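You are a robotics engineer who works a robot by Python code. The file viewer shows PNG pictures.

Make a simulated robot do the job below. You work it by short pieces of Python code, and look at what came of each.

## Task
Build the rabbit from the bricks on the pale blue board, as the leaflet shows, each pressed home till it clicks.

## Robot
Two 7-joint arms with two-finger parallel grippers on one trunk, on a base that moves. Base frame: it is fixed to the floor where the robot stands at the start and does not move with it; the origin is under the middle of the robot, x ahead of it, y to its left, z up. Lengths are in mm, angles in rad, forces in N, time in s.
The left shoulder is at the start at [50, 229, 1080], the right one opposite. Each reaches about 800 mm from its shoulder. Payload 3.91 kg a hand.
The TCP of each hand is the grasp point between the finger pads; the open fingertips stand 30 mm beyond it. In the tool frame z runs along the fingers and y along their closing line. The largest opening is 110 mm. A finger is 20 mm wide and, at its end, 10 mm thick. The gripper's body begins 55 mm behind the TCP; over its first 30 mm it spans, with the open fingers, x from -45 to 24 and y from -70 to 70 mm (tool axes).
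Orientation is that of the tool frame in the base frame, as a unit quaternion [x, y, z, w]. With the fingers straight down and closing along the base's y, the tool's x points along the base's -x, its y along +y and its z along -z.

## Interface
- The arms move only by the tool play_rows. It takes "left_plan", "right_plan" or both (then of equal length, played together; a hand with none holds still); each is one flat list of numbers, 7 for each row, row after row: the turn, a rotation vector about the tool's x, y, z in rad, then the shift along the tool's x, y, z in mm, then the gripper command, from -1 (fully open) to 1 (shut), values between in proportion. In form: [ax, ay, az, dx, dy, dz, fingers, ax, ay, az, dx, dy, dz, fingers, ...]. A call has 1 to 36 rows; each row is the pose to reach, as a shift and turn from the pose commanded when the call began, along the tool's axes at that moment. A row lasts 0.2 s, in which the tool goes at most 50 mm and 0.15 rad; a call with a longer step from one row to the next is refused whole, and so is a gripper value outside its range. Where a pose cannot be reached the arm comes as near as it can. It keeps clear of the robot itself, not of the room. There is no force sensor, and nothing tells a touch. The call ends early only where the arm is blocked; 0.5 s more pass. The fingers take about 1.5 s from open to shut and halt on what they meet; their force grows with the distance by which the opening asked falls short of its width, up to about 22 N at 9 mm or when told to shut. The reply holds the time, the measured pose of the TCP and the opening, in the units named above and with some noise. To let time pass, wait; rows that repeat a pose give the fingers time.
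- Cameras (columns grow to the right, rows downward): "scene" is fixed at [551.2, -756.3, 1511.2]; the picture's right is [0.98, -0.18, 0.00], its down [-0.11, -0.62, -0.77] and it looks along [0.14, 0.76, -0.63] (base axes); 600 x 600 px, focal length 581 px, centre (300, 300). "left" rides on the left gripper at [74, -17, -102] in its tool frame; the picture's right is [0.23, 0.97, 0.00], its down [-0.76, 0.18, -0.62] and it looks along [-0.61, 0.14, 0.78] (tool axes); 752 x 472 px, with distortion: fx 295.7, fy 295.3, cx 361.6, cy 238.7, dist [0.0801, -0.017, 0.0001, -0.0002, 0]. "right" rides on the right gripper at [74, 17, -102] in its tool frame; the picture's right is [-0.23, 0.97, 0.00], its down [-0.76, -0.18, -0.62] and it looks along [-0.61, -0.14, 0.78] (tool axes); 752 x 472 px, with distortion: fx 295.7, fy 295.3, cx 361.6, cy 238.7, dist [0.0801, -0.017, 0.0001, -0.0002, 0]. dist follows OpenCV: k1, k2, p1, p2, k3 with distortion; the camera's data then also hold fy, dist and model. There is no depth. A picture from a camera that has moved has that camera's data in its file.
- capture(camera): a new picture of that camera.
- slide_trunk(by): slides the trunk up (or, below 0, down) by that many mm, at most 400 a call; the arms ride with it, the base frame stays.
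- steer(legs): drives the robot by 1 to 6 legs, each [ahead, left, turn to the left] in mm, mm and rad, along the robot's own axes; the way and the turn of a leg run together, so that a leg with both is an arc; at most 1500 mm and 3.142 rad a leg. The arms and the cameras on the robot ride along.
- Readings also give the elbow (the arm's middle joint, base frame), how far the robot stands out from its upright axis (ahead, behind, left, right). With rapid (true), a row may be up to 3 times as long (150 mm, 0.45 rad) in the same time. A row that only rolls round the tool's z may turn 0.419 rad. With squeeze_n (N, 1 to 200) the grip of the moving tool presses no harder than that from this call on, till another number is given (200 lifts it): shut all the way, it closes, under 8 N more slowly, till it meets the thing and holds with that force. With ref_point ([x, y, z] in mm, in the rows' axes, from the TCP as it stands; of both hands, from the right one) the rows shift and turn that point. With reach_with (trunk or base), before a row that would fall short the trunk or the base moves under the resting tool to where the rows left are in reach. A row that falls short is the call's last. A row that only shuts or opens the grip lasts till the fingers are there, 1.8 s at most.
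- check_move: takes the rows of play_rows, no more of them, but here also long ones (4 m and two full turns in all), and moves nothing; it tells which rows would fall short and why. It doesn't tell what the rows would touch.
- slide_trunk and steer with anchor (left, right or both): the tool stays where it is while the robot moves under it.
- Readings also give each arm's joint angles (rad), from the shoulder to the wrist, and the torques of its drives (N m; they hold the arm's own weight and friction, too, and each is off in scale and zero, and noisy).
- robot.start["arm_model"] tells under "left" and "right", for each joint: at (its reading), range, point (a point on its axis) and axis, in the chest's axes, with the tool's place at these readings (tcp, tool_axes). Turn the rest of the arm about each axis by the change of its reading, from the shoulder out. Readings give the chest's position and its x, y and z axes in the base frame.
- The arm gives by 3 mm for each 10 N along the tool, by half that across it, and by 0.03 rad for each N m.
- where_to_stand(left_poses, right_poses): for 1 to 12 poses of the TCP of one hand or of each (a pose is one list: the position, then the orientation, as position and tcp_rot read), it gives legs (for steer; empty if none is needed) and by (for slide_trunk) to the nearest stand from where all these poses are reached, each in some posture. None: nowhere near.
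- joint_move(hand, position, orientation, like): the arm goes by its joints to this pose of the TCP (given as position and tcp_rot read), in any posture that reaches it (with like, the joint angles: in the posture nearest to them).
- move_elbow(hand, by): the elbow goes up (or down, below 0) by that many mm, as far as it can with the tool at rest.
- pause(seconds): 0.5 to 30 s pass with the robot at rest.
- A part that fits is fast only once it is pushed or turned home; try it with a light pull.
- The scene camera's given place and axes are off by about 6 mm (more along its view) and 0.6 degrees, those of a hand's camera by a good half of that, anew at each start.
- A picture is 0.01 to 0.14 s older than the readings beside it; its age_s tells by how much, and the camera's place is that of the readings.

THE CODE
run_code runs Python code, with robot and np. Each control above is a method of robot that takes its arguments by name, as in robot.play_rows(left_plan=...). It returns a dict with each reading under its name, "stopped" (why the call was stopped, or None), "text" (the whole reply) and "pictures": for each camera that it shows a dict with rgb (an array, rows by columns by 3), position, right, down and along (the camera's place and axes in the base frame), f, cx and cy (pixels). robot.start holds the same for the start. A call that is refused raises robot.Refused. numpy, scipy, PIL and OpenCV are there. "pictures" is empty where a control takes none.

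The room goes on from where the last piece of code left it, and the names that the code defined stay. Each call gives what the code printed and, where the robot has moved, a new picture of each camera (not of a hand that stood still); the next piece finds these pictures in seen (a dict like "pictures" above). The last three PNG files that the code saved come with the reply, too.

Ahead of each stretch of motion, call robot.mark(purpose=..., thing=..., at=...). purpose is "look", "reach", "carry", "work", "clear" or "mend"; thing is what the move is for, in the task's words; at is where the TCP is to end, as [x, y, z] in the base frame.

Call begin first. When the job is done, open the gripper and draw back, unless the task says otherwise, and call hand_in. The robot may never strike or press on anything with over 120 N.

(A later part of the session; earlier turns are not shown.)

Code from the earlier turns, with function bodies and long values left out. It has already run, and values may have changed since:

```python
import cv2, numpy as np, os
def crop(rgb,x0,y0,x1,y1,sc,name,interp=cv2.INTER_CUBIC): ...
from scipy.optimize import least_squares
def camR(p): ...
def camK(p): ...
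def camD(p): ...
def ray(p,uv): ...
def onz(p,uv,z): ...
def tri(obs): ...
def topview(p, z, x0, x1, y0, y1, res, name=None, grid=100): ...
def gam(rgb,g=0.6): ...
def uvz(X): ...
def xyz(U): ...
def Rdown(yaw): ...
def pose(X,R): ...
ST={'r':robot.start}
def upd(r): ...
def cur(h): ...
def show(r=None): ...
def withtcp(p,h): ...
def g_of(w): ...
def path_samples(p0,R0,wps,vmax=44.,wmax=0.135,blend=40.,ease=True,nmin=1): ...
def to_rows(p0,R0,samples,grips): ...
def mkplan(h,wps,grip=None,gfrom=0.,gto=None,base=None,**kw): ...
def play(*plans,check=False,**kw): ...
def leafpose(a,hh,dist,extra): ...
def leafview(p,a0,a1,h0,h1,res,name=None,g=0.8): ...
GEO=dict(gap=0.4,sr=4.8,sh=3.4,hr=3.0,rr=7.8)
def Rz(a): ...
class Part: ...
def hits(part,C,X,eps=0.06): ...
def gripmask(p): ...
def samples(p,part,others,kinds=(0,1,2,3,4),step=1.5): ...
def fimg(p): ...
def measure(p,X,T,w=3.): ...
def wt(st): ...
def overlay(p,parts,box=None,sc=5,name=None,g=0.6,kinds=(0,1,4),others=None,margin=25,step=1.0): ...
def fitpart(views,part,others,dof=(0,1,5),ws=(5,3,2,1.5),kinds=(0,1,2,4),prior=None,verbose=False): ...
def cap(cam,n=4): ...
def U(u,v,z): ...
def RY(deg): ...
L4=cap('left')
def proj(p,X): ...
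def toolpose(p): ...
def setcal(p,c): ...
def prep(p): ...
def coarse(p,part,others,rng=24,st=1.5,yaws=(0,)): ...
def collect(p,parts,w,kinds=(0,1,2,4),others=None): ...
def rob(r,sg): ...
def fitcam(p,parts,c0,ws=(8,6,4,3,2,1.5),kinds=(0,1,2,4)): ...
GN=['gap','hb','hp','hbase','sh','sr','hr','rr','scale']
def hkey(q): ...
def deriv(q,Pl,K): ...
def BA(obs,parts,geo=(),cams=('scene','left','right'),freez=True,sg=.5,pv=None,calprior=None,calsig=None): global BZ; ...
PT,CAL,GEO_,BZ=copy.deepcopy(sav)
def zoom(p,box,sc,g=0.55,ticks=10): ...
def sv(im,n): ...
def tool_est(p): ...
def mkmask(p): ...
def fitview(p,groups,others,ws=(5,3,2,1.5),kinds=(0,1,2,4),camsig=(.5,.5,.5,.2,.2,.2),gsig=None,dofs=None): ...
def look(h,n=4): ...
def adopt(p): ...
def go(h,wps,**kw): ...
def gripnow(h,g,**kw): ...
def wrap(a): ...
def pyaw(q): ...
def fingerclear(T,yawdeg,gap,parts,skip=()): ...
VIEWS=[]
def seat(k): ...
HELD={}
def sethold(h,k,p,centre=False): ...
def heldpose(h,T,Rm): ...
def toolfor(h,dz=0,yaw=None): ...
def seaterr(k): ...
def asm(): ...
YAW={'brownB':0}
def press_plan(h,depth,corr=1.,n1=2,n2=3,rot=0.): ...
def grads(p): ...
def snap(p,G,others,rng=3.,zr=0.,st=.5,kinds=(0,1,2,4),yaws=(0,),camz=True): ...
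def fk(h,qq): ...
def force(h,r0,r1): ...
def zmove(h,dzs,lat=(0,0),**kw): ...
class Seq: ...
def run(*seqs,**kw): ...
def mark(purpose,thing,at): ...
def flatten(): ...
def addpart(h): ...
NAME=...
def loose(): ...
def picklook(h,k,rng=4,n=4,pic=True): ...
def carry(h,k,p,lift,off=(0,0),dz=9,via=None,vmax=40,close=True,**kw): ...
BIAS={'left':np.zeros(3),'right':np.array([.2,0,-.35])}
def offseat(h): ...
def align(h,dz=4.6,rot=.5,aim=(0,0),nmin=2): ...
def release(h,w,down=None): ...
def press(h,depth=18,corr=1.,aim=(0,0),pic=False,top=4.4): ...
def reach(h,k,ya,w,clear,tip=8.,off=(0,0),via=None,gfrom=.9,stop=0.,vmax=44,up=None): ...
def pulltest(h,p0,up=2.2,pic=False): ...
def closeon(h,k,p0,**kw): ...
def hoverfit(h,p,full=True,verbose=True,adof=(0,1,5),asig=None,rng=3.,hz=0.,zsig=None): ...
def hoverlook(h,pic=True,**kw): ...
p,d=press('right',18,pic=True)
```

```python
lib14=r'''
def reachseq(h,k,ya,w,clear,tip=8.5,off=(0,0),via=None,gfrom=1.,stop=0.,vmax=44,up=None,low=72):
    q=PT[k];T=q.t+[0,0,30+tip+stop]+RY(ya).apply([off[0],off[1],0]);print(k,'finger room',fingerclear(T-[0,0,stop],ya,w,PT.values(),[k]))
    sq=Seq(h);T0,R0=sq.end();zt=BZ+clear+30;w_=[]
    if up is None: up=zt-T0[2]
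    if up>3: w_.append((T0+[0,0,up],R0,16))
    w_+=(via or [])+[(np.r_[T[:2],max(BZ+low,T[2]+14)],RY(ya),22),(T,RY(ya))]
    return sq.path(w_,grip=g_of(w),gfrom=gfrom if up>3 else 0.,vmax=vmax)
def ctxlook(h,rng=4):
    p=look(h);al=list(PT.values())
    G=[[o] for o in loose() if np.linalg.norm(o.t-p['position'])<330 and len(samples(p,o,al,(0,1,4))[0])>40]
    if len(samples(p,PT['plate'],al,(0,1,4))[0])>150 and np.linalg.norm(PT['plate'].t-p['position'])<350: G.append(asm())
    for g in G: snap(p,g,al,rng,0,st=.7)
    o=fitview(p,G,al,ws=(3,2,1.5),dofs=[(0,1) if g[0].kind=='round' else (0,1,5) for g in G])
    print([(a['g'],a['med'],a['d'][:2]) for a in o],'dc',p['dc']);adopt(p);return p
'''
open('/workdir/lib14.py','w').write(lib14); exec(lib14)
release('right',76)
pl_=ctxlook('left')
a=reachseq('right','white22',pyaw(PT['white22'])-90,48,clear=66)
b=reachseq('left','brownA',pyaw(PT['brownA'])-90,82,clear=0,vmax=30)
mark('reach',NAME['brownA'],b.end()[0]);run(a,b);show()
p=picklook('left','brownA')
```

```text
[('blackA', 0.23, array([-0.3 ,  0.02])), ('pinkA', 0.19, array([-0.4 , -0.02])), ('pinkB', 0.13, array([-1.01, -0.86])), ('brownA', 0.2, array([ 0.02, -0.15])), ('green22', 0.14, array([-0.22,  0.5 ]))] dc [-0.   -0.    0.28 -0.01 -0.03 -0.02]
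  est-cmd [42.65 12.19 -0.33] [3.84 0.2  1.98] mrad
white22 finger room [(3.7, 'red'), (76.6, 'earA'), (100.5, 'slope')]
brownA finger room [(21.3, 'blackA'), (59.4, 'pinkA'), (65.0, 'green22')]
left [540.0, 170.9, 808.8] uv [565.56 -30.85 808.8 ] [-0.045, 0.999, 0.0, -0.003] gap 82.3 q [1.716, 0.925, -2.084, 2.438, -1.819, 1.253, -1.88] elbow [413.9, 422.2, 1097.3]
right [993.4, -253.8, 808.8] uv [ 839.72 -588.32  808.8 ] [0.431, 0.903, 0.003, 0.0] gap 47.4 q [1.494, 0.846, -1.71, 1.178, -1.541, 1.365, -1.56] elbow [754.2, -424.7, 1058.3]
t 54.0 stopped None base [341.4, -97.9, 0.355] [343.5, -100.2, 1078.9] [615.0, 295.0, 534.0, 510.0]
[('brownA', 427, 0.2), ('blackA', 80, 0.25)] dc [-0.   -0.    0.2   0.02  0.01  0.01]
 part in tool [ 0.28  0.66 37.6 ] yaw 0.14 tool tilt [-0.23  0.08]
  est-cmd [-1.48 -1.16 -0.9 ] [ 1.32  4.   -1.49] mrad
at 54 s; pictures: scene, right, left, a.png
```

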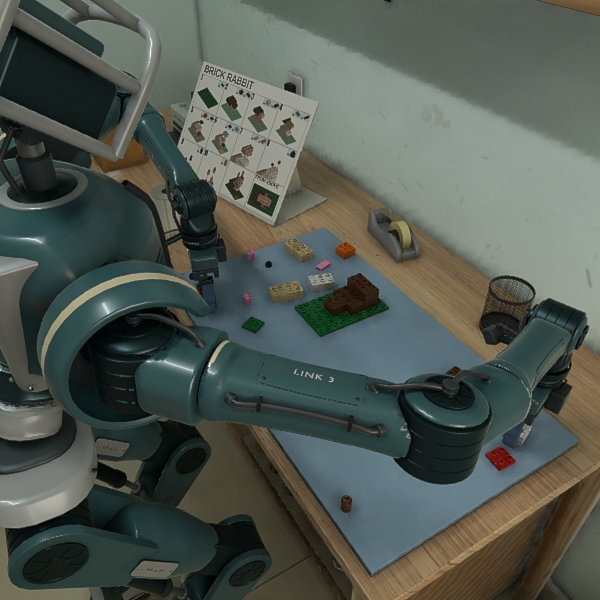

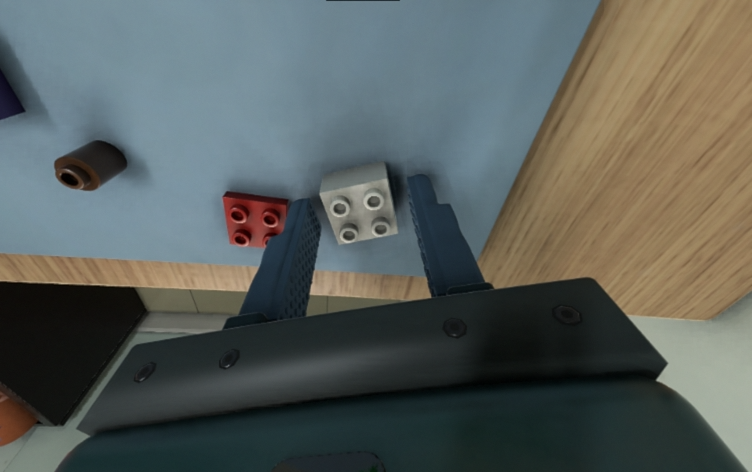

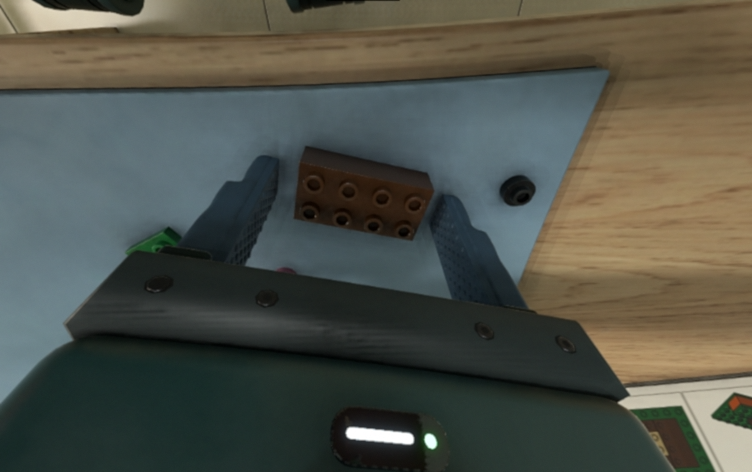

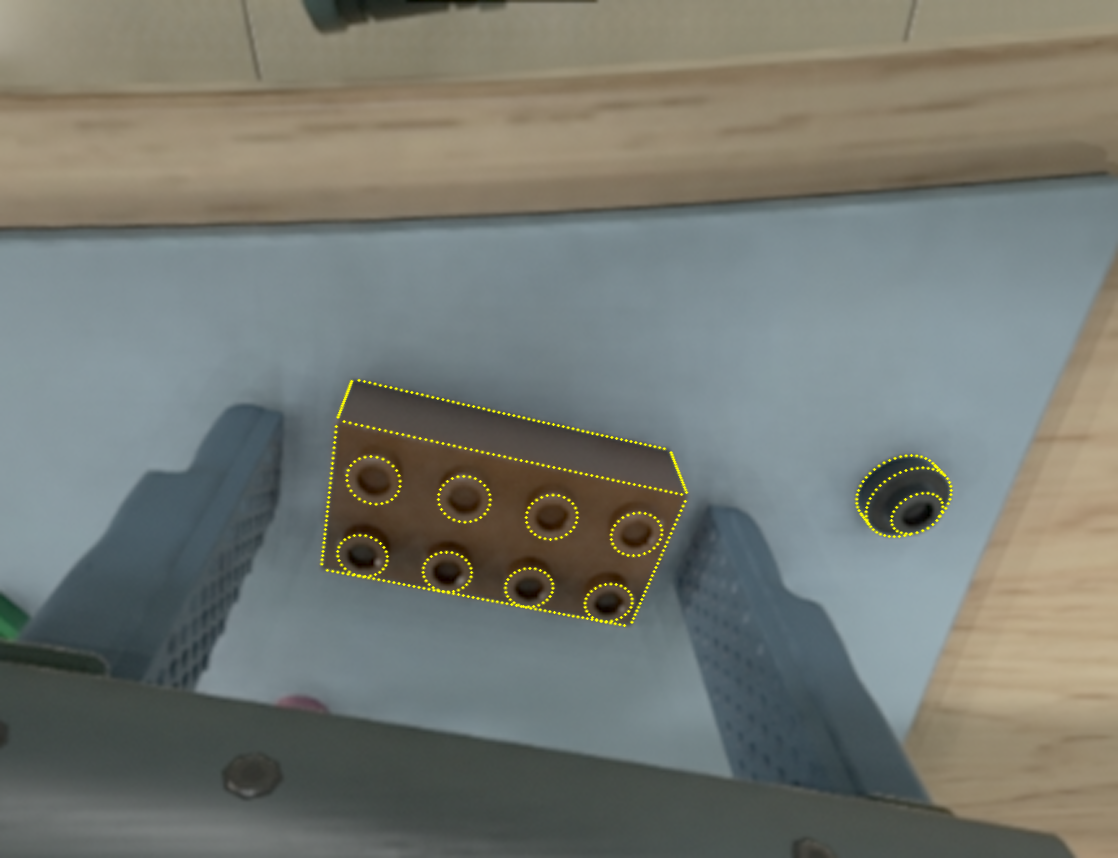

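```python
YAW['brownA']=0
p=closeon('left','brownA',p)
p=carry('left','brownA',p,46,off=(-5,0),close=False)
d,ya,tl=offseat('left');assert np.abs(d[:2]).max()<9 and 5<d[2]<13
align('left',5.2,aim=(-.5,0),nmin=3)
p=hoverlook('left');print(offseat('left'))
```

```text
est-cmd [-0.07 -0.08 -0.1 ] [ 0.21  0.41 -0.26] mrad
gap 62.6 held [ 0.3 -0.1 37.5] [('brownA', 362, 0.21), ('blackA', 81, 0.25)] dc [-0.   -0.    0.28 -0.   -0.01 -0.  ]
 fit: asm 1375 0.21 part 364 0.25 dc [ 0.   -0.   -0.42 -0.13 -0.03 -0.02] plate [ 779.95 -196.02  770.44] -0.64
 held in tool [ 0.35 -0.11 37.5 ] tilt [0.24 0.11] | OFF SEAT [-4.45  0.38  9.02] yaw -0.11 tilt [0.14 0.35]
  est-cmd [ 1.59 -0.05  0.02] [-6.64  0.14 -2.01] mrad
 fit: asm 1366 0.22 part 362 0.24 dc [ 0.    0.   -0.44 -0.19  0.1   0.08] plate [ 779.87 -196.66  770.44] -0.81
 held in tool [ 0.33 -0.11 37.5 ] tilt [0.24 0.11] | OFF SEAT [-1.23  1.6   6.39] yaw 0.08 tilt [-0.14  0.03]
  est-cmd [-0.91  0.89  1.19] [ 3.7 -2.6 -1.7] mrad
(array([-1.25,  1.61,  6.39]), np.float64(0.07828818376522406), array([-0.14,  0.03]))
at 58 s; pictures: scene, left, a.png
```

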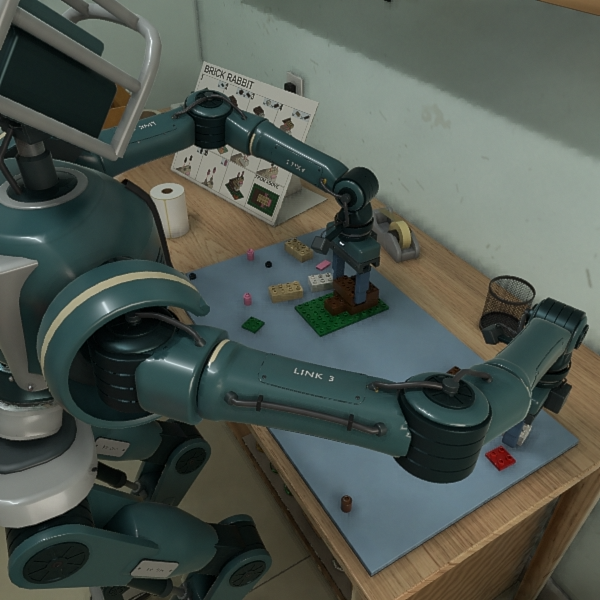

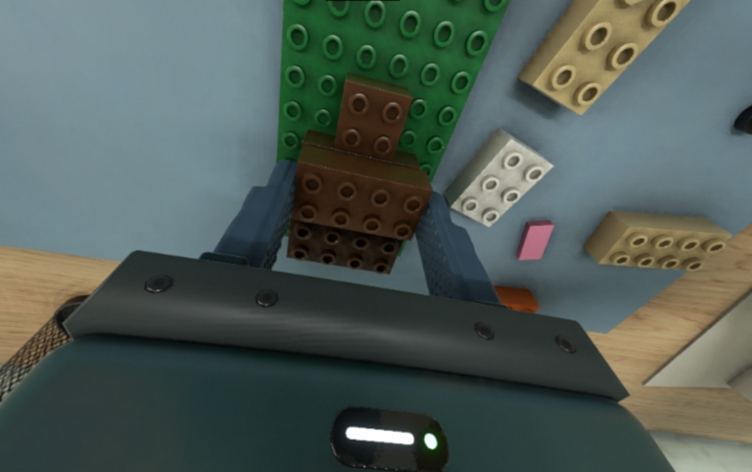

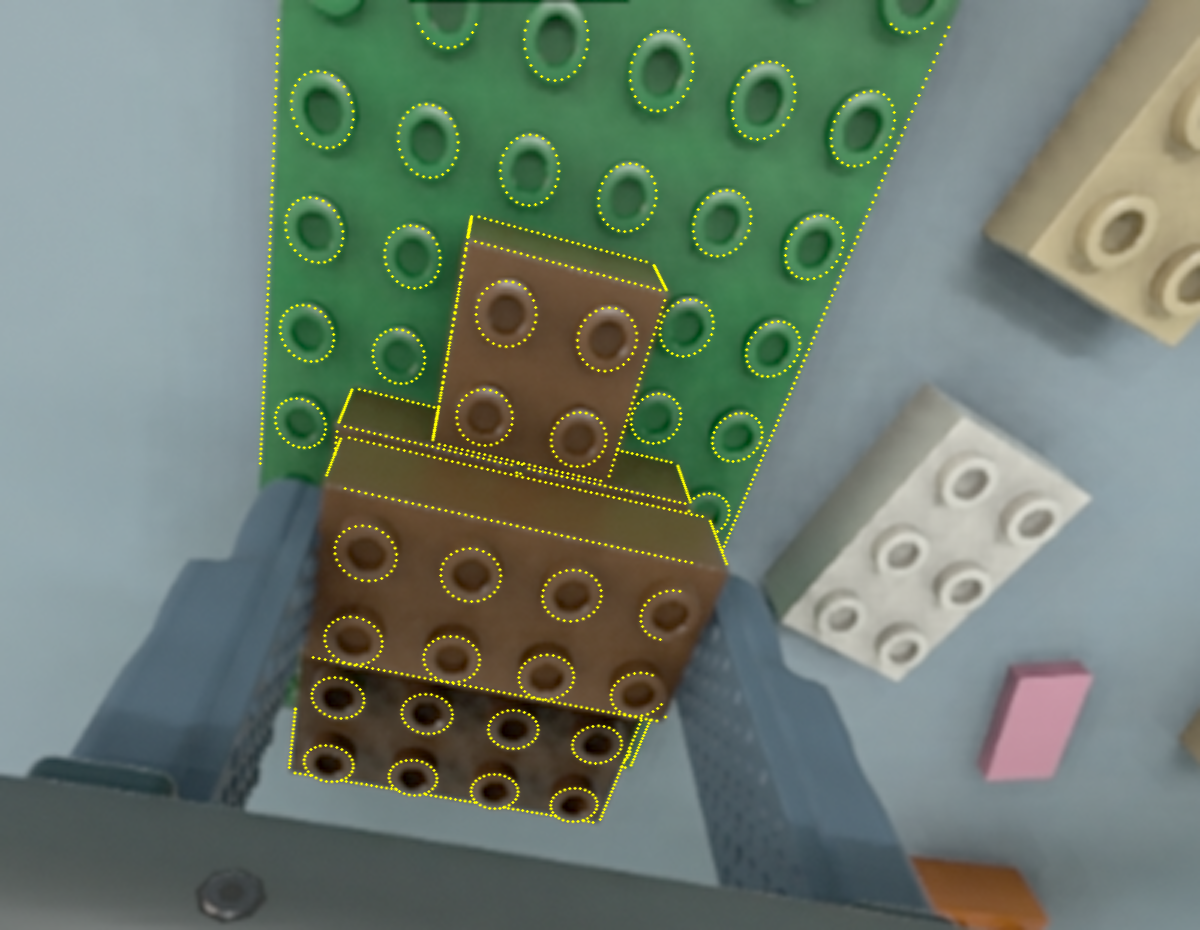

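```python
align('left',4.4,aim=(-.2,0),nmin=2)
p=hoverlook('left',pic=False);d,ya,tl=offseat('left');print(d)
if np.abs(d[:2]).max()<1.2:
    p,d=press('left',18,aim=(-.1,0),pic=True)
    if abs(d[2])<1.0: p2,dd=pulltest('left',p)
```

```text
fit: asm 1359 0.21 part 349 0.28 dc [ 0.    0.   -0.35 -0.02 -0.   -0.  ] plate [ 780.15 -195.92  770.44] -0.61
 held in tool [ 0.35 -0.11 37.5 ] tilt [0.24 0.11] | OFF SEAT [0.19 0.08 4.16] yaw 0.07 tilt [-0.15 -0.12]
  est-cmd [ 0.6   0.79 -0.24] [ 2.76 -0.52  5.08] mrad
[0.16 0.06 4.16]
force [-5.86  3.43 31.87] gap 62.5
 fit: asm 1364 0.22 part 345 0.26 dc [ 0.01 -0.    0.93 -0.23 -0.05 -0.04] plate [ 779.17 -194.35  770.44] -0.64
 held in tool [ 0.92 -0.21 35.81] tilt [0.19 0.16] | OFF SEAT [-0.18 -0.18  0.55] yaw -0.06 tilt [-0.43  0.07]
 PRESSED: off [-0.25 -0.17  0.55] defl -16.9
PULL: hand up 1.2 seat up 1.4 part off seat [-0.09 -0.14  0.35] was [-0.18 -0.18  0.55] force [ 0.39 -0.46 -2.38] [(1361, 0.21), (347, 0.25)]
at 61 s; pictures: scene, left, a.png
```

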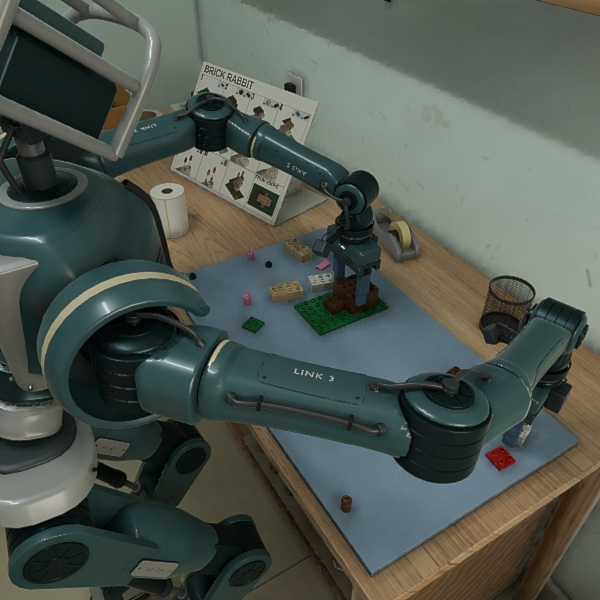

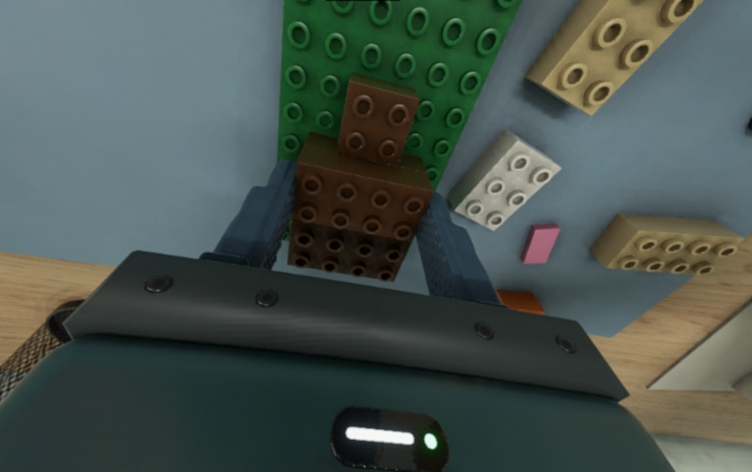

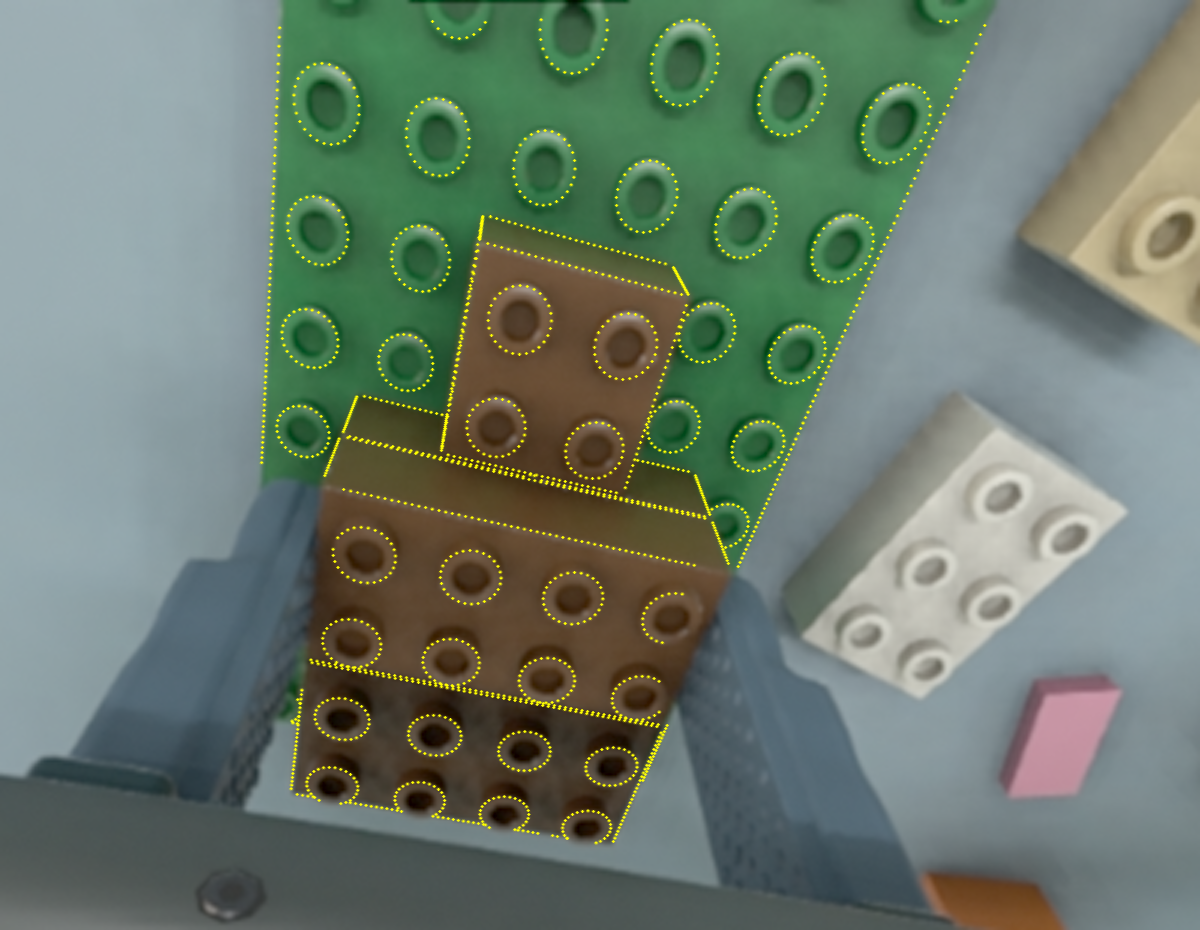

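```python
BIAS['left']=np.array([.15,-.15,-.4]);BIAS['right']=np.array([.2,.18,-.35])
release('left',76)
sq=Seq('left');T0,R0=sq.end();park=U(715,10,880)
sq.path([(T0+[0,0,36],R0,16),(park,RY(-10))],grip=g_of(48),gfrom=1.05);mark('clear',NAME['brownA'],park);run(sq)
r0=PT['red'].t.copy()
p=picklook('right','white22');print('red moved',PT['red'].t-r0,pyaw(PT['red']))
```

```text
[('white22', 280, 0.21), ('earA', 97, 0.35), ('red', 145, 0.24)] dc [ 0.   -0.    1.12 -0.24  0.01  0.01]
 part in tool [ 0.47 -0.34 38.21] yaw -0.27 tool tilt [0.12 0.15]
  est-cmd [ 0.43  1.12 -0.29] [ 2.62 -2.02 -5.59] mrad
red moved [-0.3   1.29  0.  ] -3.8198734778041796
at 64 s; pictures: scene, left, a.png
```

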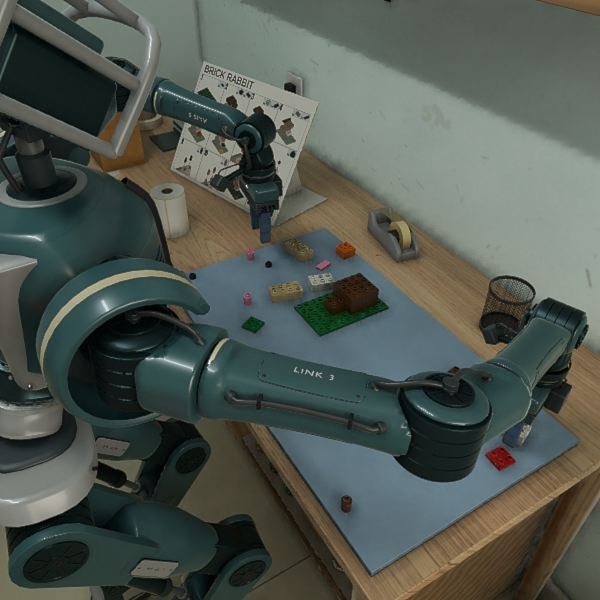

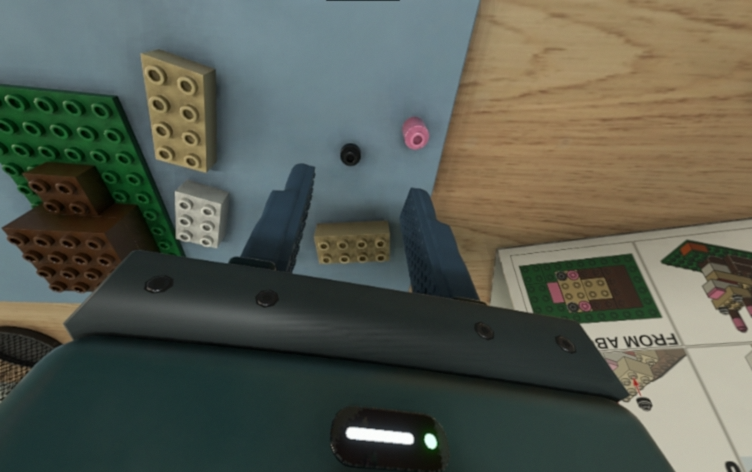

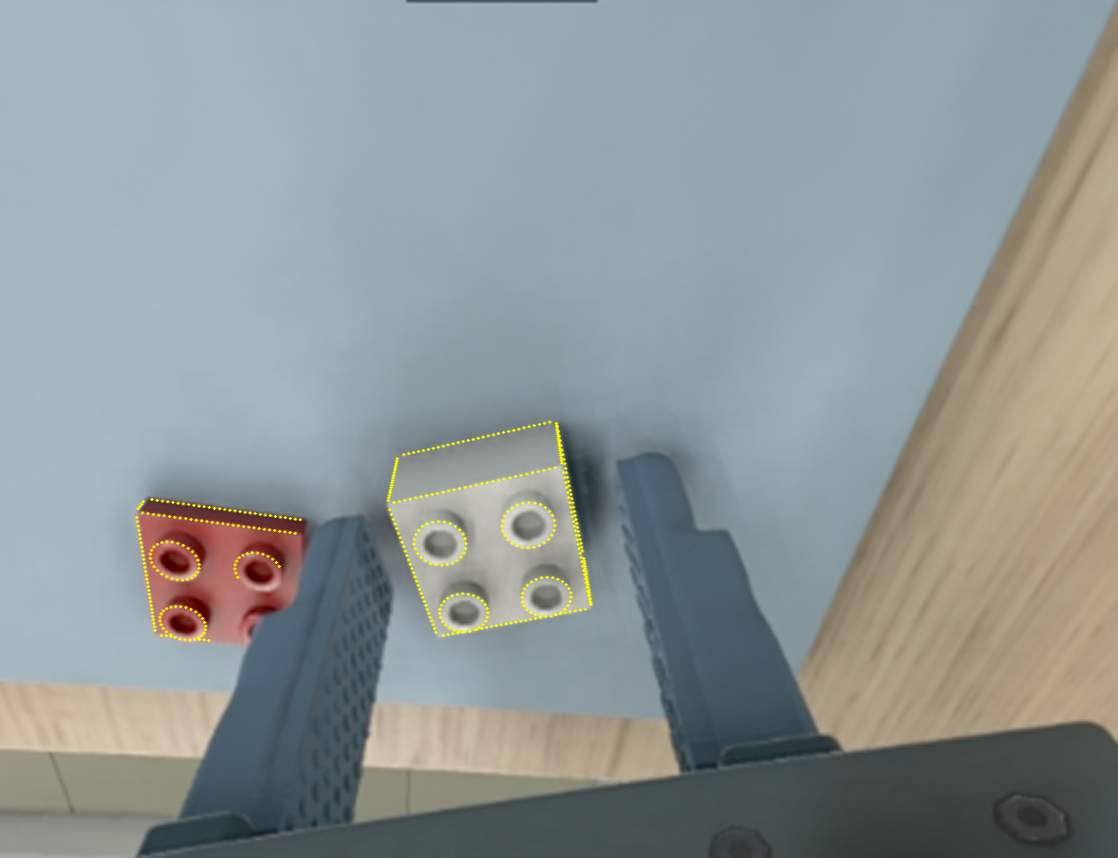

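```python
def lineup(h,aim=(0,0),tol=1.2,dz=5.2,maxoff=11):
    d,ya,tl=offseat(h);assert np.abs(d[:2]).max()<maxoff and 4<d[2]<14,d
    p=None
    if np.abs(d[:2]-aim).max()>tol*.6 or d[2]>8:
        align(h,dz,aim=aim,nmin=3);p=hoverlook(h,pic=False);d,ya,tl=offseat(h)
    if np.abs(d[:2]-aim).max()>tol:
        align(h,min(dz-.8,d[2]),aim=aim,nmin=2);p=hoverlook(h,pic=False);d,ya,tl=offseat(h)
    print('LINED UP',d,round(ya,2),tl);return np.abs(d[:2]-aim).max()<=tol
def seatit(h,depth,aim=(0,0),**kw):
    p,d=press(h,depth,aim=aim,pic=True)
    if abs(d[2])<1.0: return pulltest(h,p,**kw)
    print('NOT HOME');return p,None
YAW['white22']=0
p=closeon('right','white22',p)
p=carry('right','white22',p,60,off=(-6,0),close=False)
if lineup('right',aim=(-.3,0)): p,dd=seatit('right',15,aim=(-.1,0))
```

```text
est-cmd [ 0.17 -0.07  0.2 ] [-0.13  0.18  0.04] mrad
gap 30.6 held [ 0.55 -0.01 38.41] [('white22', 199, 0.22), ('earA', 97, 0.3), ('red', 190, 0.25)] dc [ 0.   -0.    0.92 -0.23  0.02  0.02]
 fit: asm 1249 0.17 part 199 0.26 dc [ 0.   -0.    0.23 -0.05  0.11  0.08] plate [ 779.3  -194.52  770.44] -0.58
 held in tool [ 0.75  0.01 38.41] tilt [0.04 0.17] | OFF SEAT [-4.68 -1.    8.97] yaw -0.32 tilt [-0.07 -0.05]
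  est-cmd [-0.26 -0.77 -0.03] [ 1.21 -0.8  -1.17] mrad
 fit: asm 1228 0.18 part 200 0.27 dc [ 0.   -0.    0.19  0.06  0.14  0.12] plate [ 779.44 -194.13  770.44] -0.72
 held in tool [ 0.77  0.02 38.41] tilt [0.04 0.17] | OFF SEAT [-2.41  0.44  5.69] yaw 0.18 tilt [-0.13 -0.12]
  est-cmd [-1.83  0.64  0.14] [ 2.12 -1.11  0.91] mrad
 fit: asm 1246 0.19 part 197 0.28 dc [ 0.   -0.   -0.61  0.01  0.12  0.1 ] plate [ 778.65 -194.51  770.44] -0.59
 held in tool [ 0.75  0.03 38.41] tilt [0.04 0.17] | OFF SEAT [0.01 0.35 4.15] yaw 0.12 tilt [0.09 0.38]
  est-cmd [-0.21  0.01 -0.6 ] [-8.04 -0.08  4.16] mrad
LINED UP [0.22 0.23 3.8 ] 0.12 [0.09 0.38]
force [-3.02 -5.01 17.64] gap 30.6
 fit: asm 1210 0.17 part 191 0.17 dc [ 0.   -0.    1.   -0.07  0.08  0.06] plate [ 779.58 -194.38  770.44] -0.6
 held in tool [ 1.57  0.22 34.97] tilt [-0.02  0.11] | OFF SEAT [-0.7   0.39  1.02] yaw 0.13 tilt [-0.17  0.11]
 PRESSED: off [-0.53  0.23  0.67] defl -12.2
PULL: hand up 2.8 seat up 2.8 part off seat [-0.75  0.42  1.08] was [-0.7   0.39  1.02] force [ 0.7  -0.25 -1.92] [(1213, 0.17), (191, 0.17)]
at 72 s; pictures: scene, right, a.png
```

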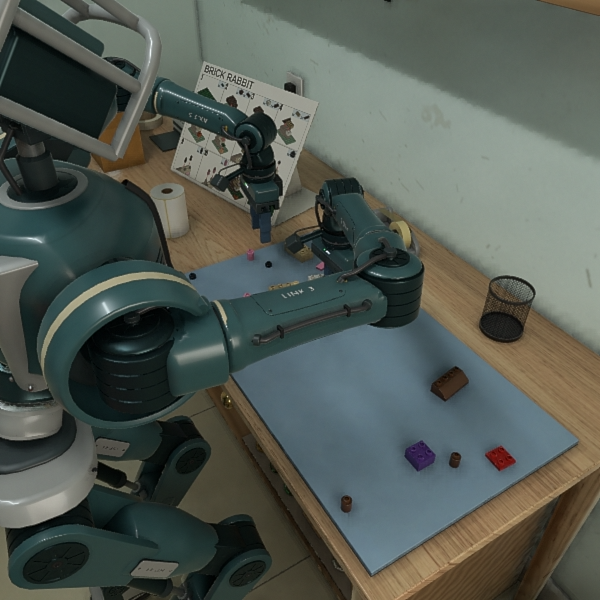

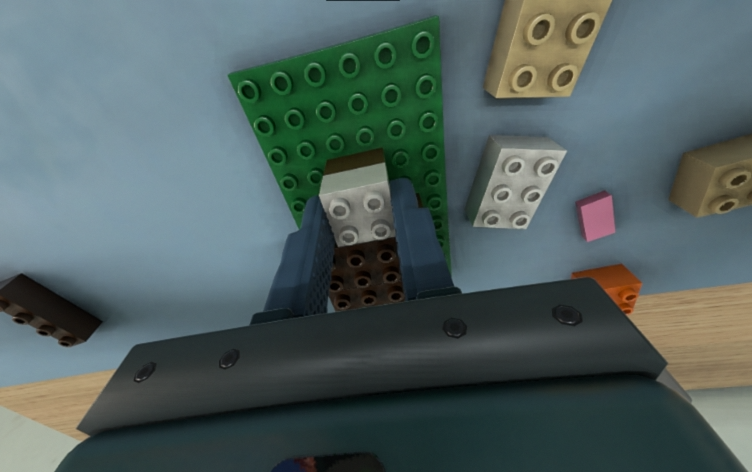

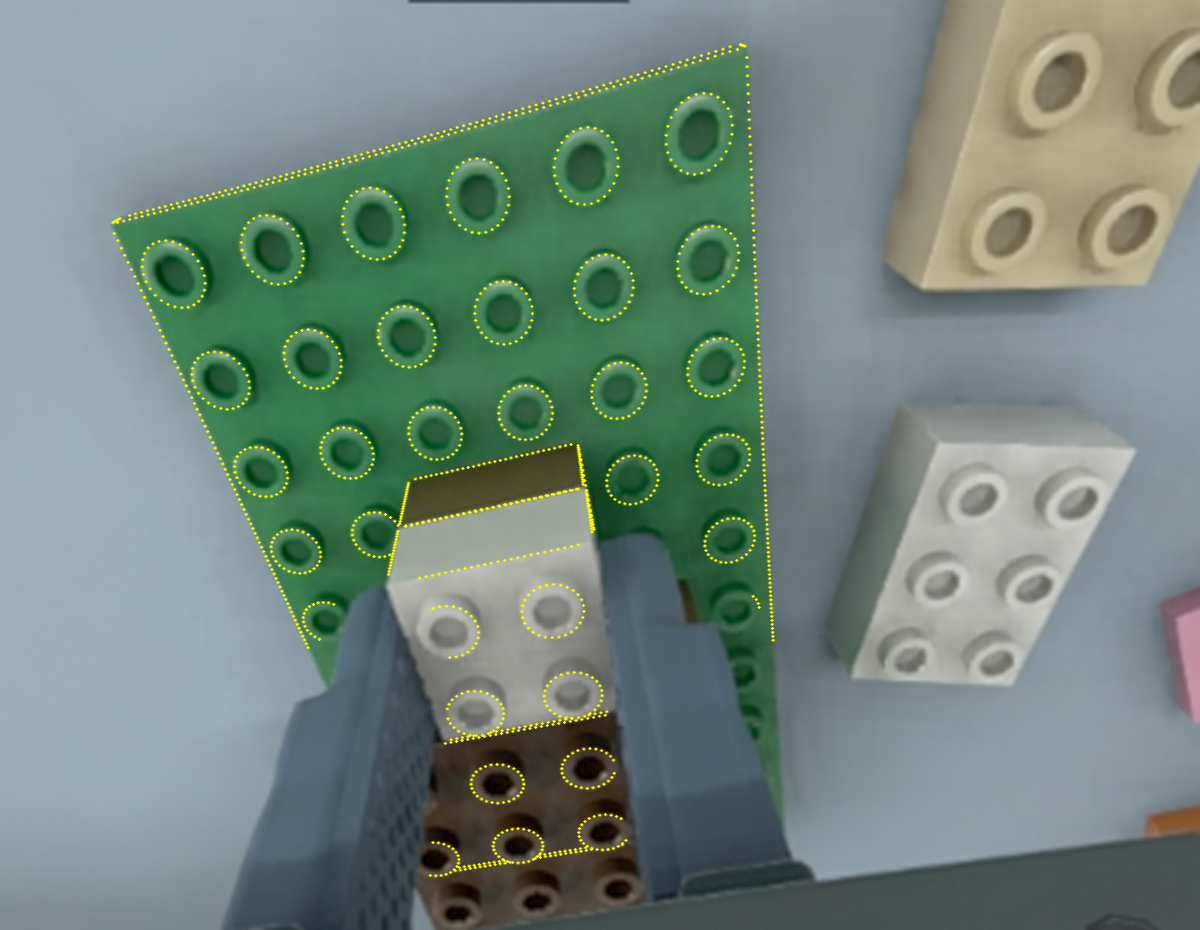

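```python
def zray(h,p):
    k=HELD[h][0];q=PT[k];P=PT['plate'];d=seaterr(k)[0];v=(p['position']-(q.t+[0,0,q.h*.7]))@P.R;v/=v[2]
    s_=-(d[:2]@v[:2])/(v[:2]@v[:2]);return d+s_*v
def seatit(h,depth,aim=(0,0),**kw):
    p,d=press(h,depth,aim=aim,pic=True);zr=zray(h,p);print(' slid along the ray onto the grid:',zr)
    if abs(d[2])<1.3 and abs(zr[2])<.8: return pulltest(h,p,**kw)
    print('NOT HOME');return p,None
print(zray('right',p))
release('right',44)
k='slope';a=reachseq('right',k,pyaw(PT[k])-90,82,clear=64,tip=7.5,off=(0,0))
mark('reach',NAME[k],a.end()[0]);run(a)
p=picklook('right',k)
```

```text
[ 0.05  0.22 -0.2 ]
slope finger room [(91.7, 'purple'), (104.7, 'earA'), (113.9, 'red')]
[('slope', 356, 0.3)] dc [-0.   -0.    0.43 -0.12  0.02  0.02]
 part in tool [-2.87 -0.69 35.69] yaw -0.23 tool tilt [-0.17  0.35]
  est-cmd [ 0.11  0.25 -1.79] [ 6.12  3.01 -3.59] mrad
at 75 s; pictures: scene, right, a.png
```

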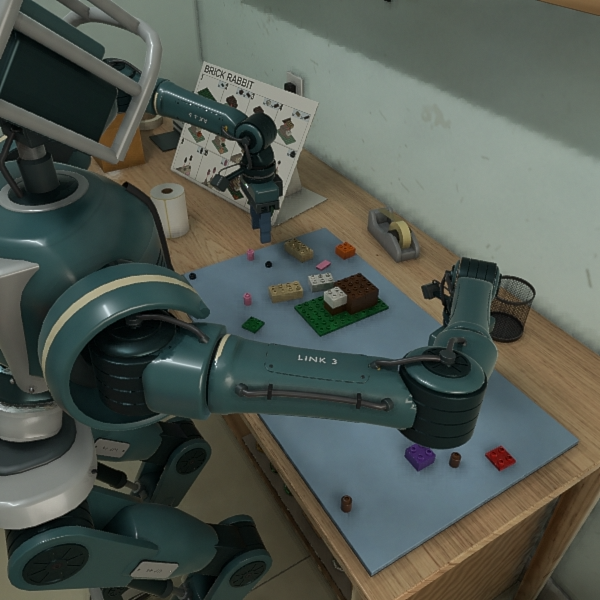

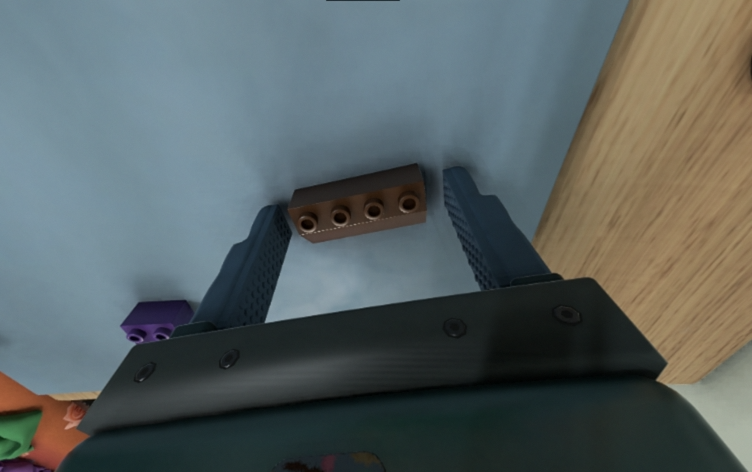

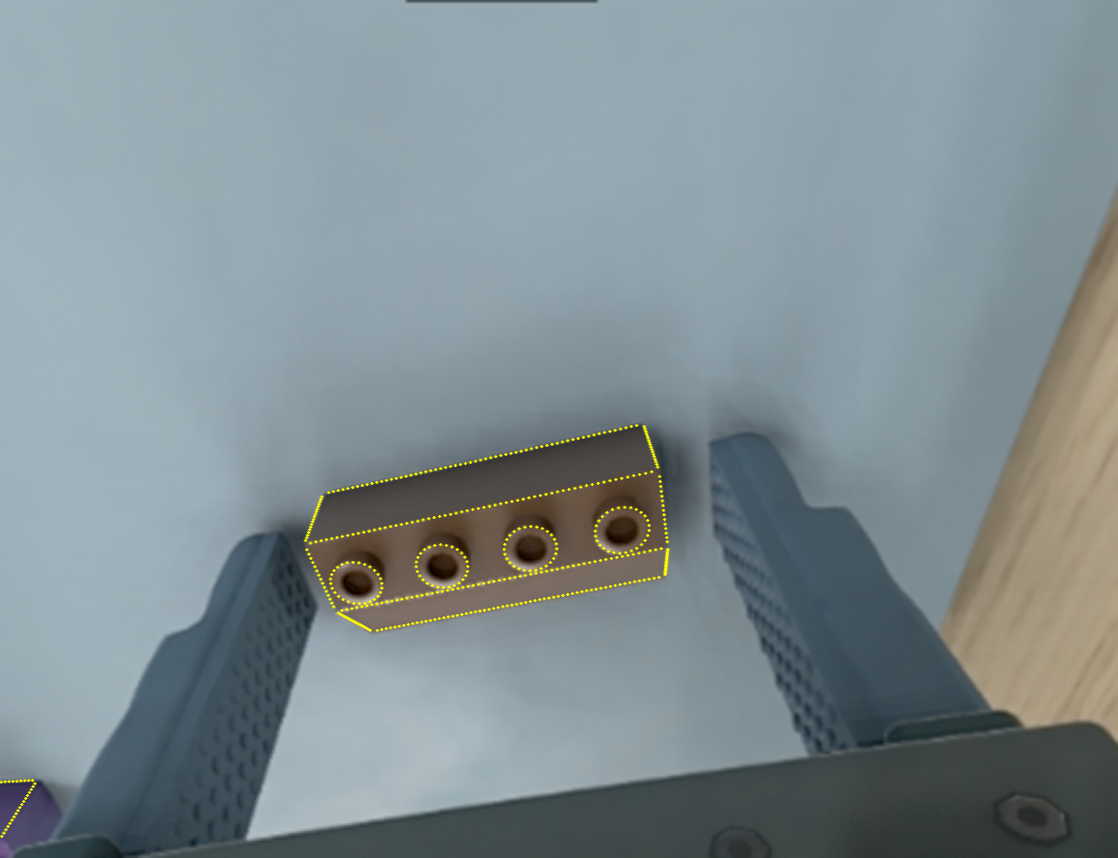

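```python
YAW['slope']=0
p=closeon('right','slope',p)
print(np.degrees((toolfor('right',9)[1]*RY(0).inv()).as_rotvec()))
p=carry('right','slope',p,64,close=False)
if lineup('right'): p,dd=seatit('right',18)
```

```text
est-cmd [-0.03 -0.31  0.06] [-0.08 -0.7   0.21] mrad
gap 62.6 held [-2.62 -0.   35.76] [('slope', 277, 0.34)] dc [-0.   -0.    0.49 -0.11  0.01  0.01]
[-0.07  0.36 -0.61]
 fit: asm 1244 0.26 part 269 0.34 dc [-0.01 -0.01  1.26 -0.15  0.03  0.02] plate [ 779.2  -193.37  770.44] -0.58
 held in tool [-2.61  0.08 35.76] tilt [0.36 0.06] | OFF SEAT [1.17 0.37 9.55] yaw 0.48 tilt [ 0.01 -0.24]
  est-cmd [1.24 1.39 0.55] [3.86 1.61 4.  ] mrad
 fit: asm 1311 0.24 part 253 0.35 dc [-0.01  0.    0.76 -0.03 -0.06 -0.05] plate [ 779.42 -193.95  770.44] -0.52
 held in tool [-2.65  0.08 35.76] tilt [0.36 0.06] | OFF SEAT [-0.94 -0.68  5.83] yaw -0.08 tilt [0.27 0.18]
  est-cmd [-0.39 -1.24  0.29] [-6.43  2.59 -0.56] mrad
LINED UP [-0.7  -0.84  5.48] -0.08 [0.27 0.18]
force [-2.62 -3.53 25.95] gap 62.5
 fit: asm 1267 0.24 part 249 0.2 dc [-0.   -0.    0.48 -0.05 -0.09 -0.07] plate [ 780.23 -193.86  770.44] -0.64
 held in tool [-2.63  0.13 35.36] tilt [0.92 0.  ] | OFF SEAT [-0.21  0.14  0.83] yaw 0.09 tilt [-0.73 -0.11]
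 PRESSED: off [-0.13 -0.06  0.48] defl -18.1
 slid along the ray onto the grid: [0.02 0.09 0.48]
PULL: hand up 0.7 seat up 0.8 part off seat [-0.14  0.17  0.85] was [-0.21  0.14  0.83] force [ 0.89  0.31 -1.62] [(1265, 0.25), (253, 0.16)]
at 83 s; pictures: scene, right, a.png
```

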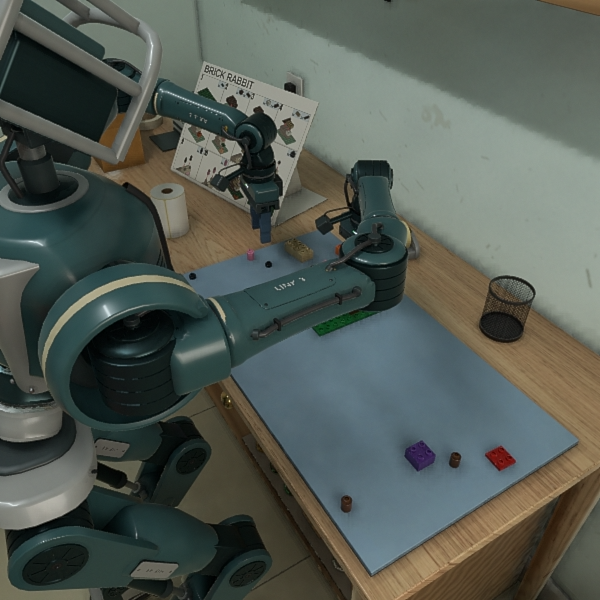

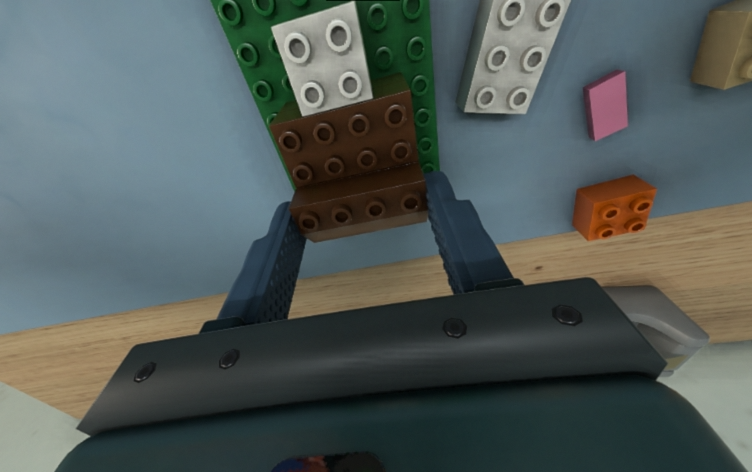

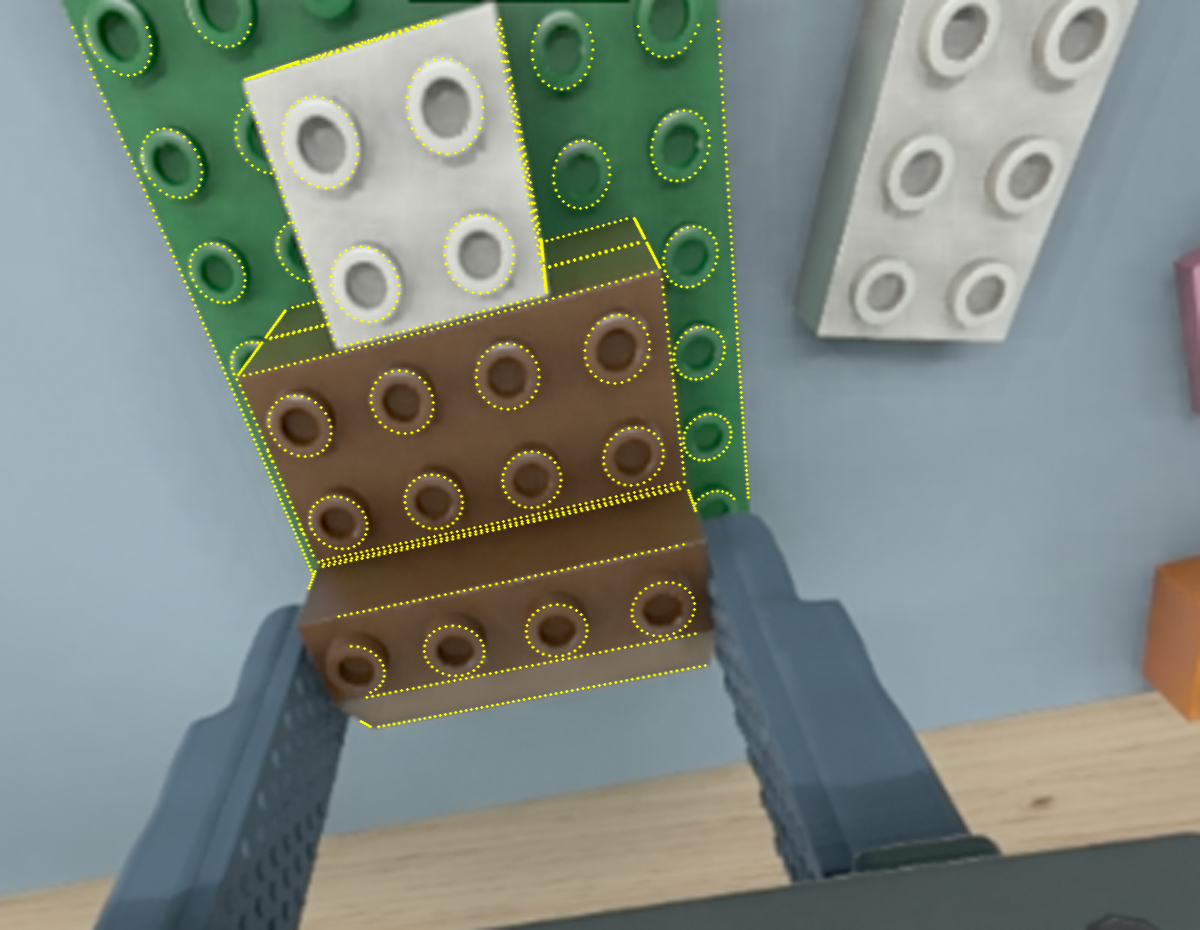

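```python
def each(p,ks,kinds=(1,2),dof=(0,1,2)):
    al=list(PT.values())
    for k in ks:
        q=PT[k].at(*seat(k)) if k!='plate' else PT[k].at(PT[k].R,PT[k].t);t0=q.t.copy()
        o=fitview(p,[[q]],al,ws=(2,1.5,1.5),kinds=kinds,camsig=None,dofs=[dof])
        d=(q.t-t0)@PT['plate'].R;v=(p['position']-(q.t+[0,0,q.h]))@PT['plate'].R;v/=v[2]
        print('  ',k,o[0]['n'],o[0]['med'],d,'on ray',d-(d[:2]@v[:2])/(v[:2]@v[:2])*v)
def truelift(pa,pb,ks):
    out=[]
    for pp in(pa,pb):
        pp=dict(pp);pp['dc']=pp['dc'].copy();G=[PT[k].at(PT[k].R,PT[k].t) for k in ks]
        if not out:
            for g in G: snap(pp,[g],G,3,0)
            fitview(pp,[[g] for g in G],G,ws=(2.5,2,1.5),camsig=None);G0=G
        else:
            G=[g.at(g.R,g.t) for g in G0];snap(pp,G,G,3,3,camz=False);fitview(pp,[G],G,ws=(2.5,2,1.5),camsig=None,dofs=[(0,1,2,5)])
        out.append(tool_est(pp)[0][2]-np.mean([g.t[2] for g in G]))
    return out[1]-out[0]
print('true lift',truelift(VIEWS[-2],VIEWS[-1],['white23','tile','orange']))
each(p,['plate','white22','brownA','slope'])
each(p,['plate','white22','brownA','slope'],kinds=(0,1,2,4))
sv(np.hstack([zoom(VIEWS[-3],(275,140,445,250),4.5,g=.5),zoom(p,(275,140,445,250),4.5,g=.5)]),'a.png')
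```

```text
true lift 0.8219063001283757
   plate 320 0.26 [ 0.   -0.09  0.03] on ray [-0.04 -0.07  0.23]
   white22 120 0.12 [ 0.11  0.08 -0.02] on ray [0.1  0.09 0.05]
   brownA 238 0.12 [-0.06 -0.11  0.04] on ray [-0.05 -0.12  0.01]
   slope 101 0.15 [-0.03 -0.02  0.  ] on ray [-0.01 -0.03 -0.03]
   plate 437 0.22 [-0.01  0.02  0.1 ] on ray [0.01 0.01 0.03]
   white22 259 0.19 [-0.02  0.18  0.82] on ray [0.08 0.07 0.02]
   brownA 388 0.2 [-0.13 -0.03  0.17] on ray [-0.03 -0.07 -0.12]
   slope 252 0.4 [-0.59  0.13  1.05] on ray [-0.   -0.01  0.19]
at 83 s; pictures: a.png
```

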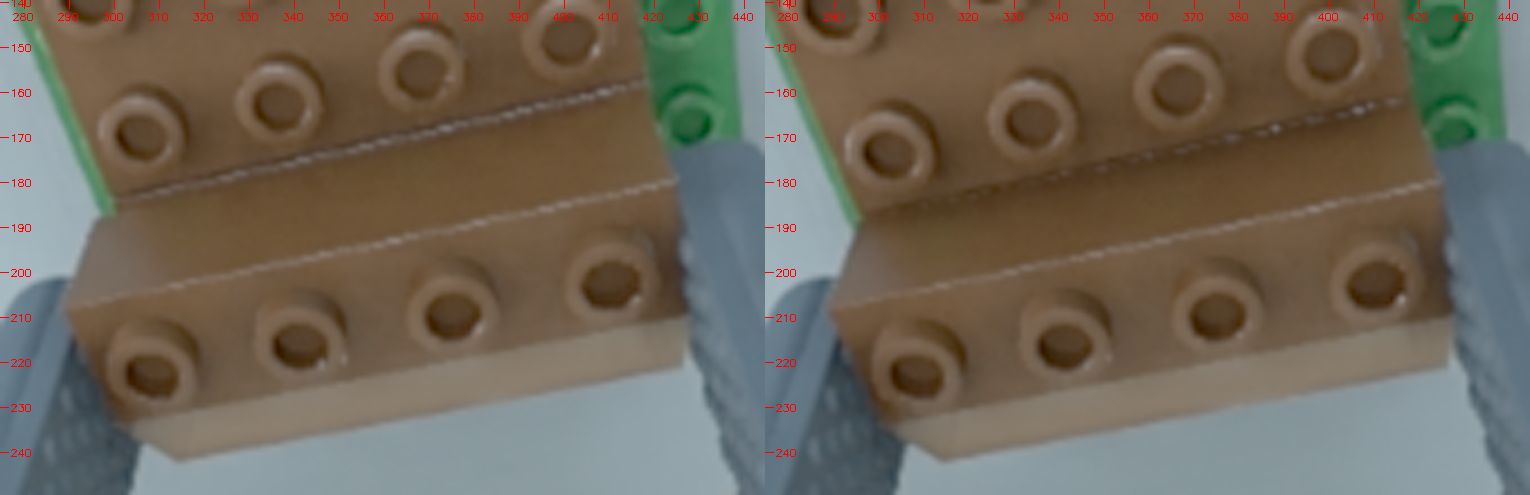

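```python
def edgegeo(views,ks):
    al=list(PT.values());A=[];b=[];W=[]
    for p in views:
        for k in ks:
            q=PT[k].at(PT[k].R,PT[k].t);oth=[o for o in al]
            if len(samples(p,q,oth,(1,2))[0])<60: continue
            snap(p,[q],oth,2,0,kinds=(1,2));fitview(p,[[q]],oth,ws=(2,1.5,1.5),kinds=(1,2),camsig=None,dofs=[(0,1,5)])
            Pl,Tl,K=samples(p,q,oth,(0,4));X=Pl@q.R.T+q.t;m,n,st,off=measure(p,X,Tl@q.R.T,2.5)
            Dv=deriv(q,Pl,K);ih=GN.index(hkey(q));zb=np.zeros((len(Pl),3));zb[K==4,2]=1
            J=np.stack([((proj(p,X+d@q.R.T*.1)-proj(p,X))*n).sum(1)/.1 for d in(Dv[:,:,0],Dv[:,:,ih],zb)],1)
            A.append(J);b.append(off);W.append(wt(st))
    if not A: return None
    A=np.vstack(A);b=np.concatenate(b);W=np.concatenate(W)
    x=least_squares(lambda x:np.r_[rob(A@x-b,.5)*W,x*.1],np.zeros(3)).x
    return 'gap',round(GEO['gap']+x[0],2),'h',round(PT[ks[0]].h+x[1],2),'bottom',round(x[2],2),'n',len(b),'med',np.median(np.abs(A@x-b)).round(2)
pl_=ctxlook('left')
vs=[pl_,VIEWS[-3]]+[VIEWS[i] for i in(1,3,4,8,9,12,13) if VIEWS[i]['hand']=='right']
for ks in(['white23'],['tanB','tanA'],['orange']): print(ks,edgegeo([dict(v) for v in vs],ks))
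print(edgegeo([dict(L4),dict(pl_)],['green22']))
print(edgegeo([dict(v) for v in VIEWS if v['hand']=='right' and np.linalg.norm(v['position']-PT['red'].t)<190],['red']))
sv(zoom(pl_,(120,30,440,280),4.5),'a.png')
```

```text
[('blackB', 0.38, array([-0.81, -0.7 ])), ('pinkB', 0.19, array([-0.81, -0.74])), ('tanA', 0.31, array([-0.85, -0.61])), ('tanB', 0.24, array([-0.69,  0.11])), ('white23', 0.31, array([-0.93,  0.19])), ('plate', 0.23, array([-0.82,  0.71]))] dc [-0.    0.    0.63 -0.17  0.08  0.06]
  est-cmd [0.47 3.3  0.12] [-5.82  1.06 -4.22] mrad
['white23'] ('gap', np.float64(0.57), 'h', np.float64(18.45), 'bottom', np.float64(-0.35), 'n', 1397, 'med', np.float64(0.18))
['tanB', 'tanA'] ('gap', np.float64(0.56), 'h', np.float64(18.45), 'bottom', np.float64(-0.54), 'n', 877, 'med', np.float64(0.2))
['orange'] ('gap', np.float64(0.69), 'h', np.float64(18.3), 'bottom', np.float64(-0.43), 'n', 578, 'med', np.float64(0.13))
('gap', np.float64(0.27), 'h', np.float64(1.98), 'bottom', np.float64(1.56), 'n', 113, 'med', np.float64(0.6))
('gap', np.float64(0.54), 'h', np.float64(4.97), 'bottom', np.float64(-0.89), 'n', 163, 'med', np.float64(0.12))
at 83 s; pictures: a.png
```

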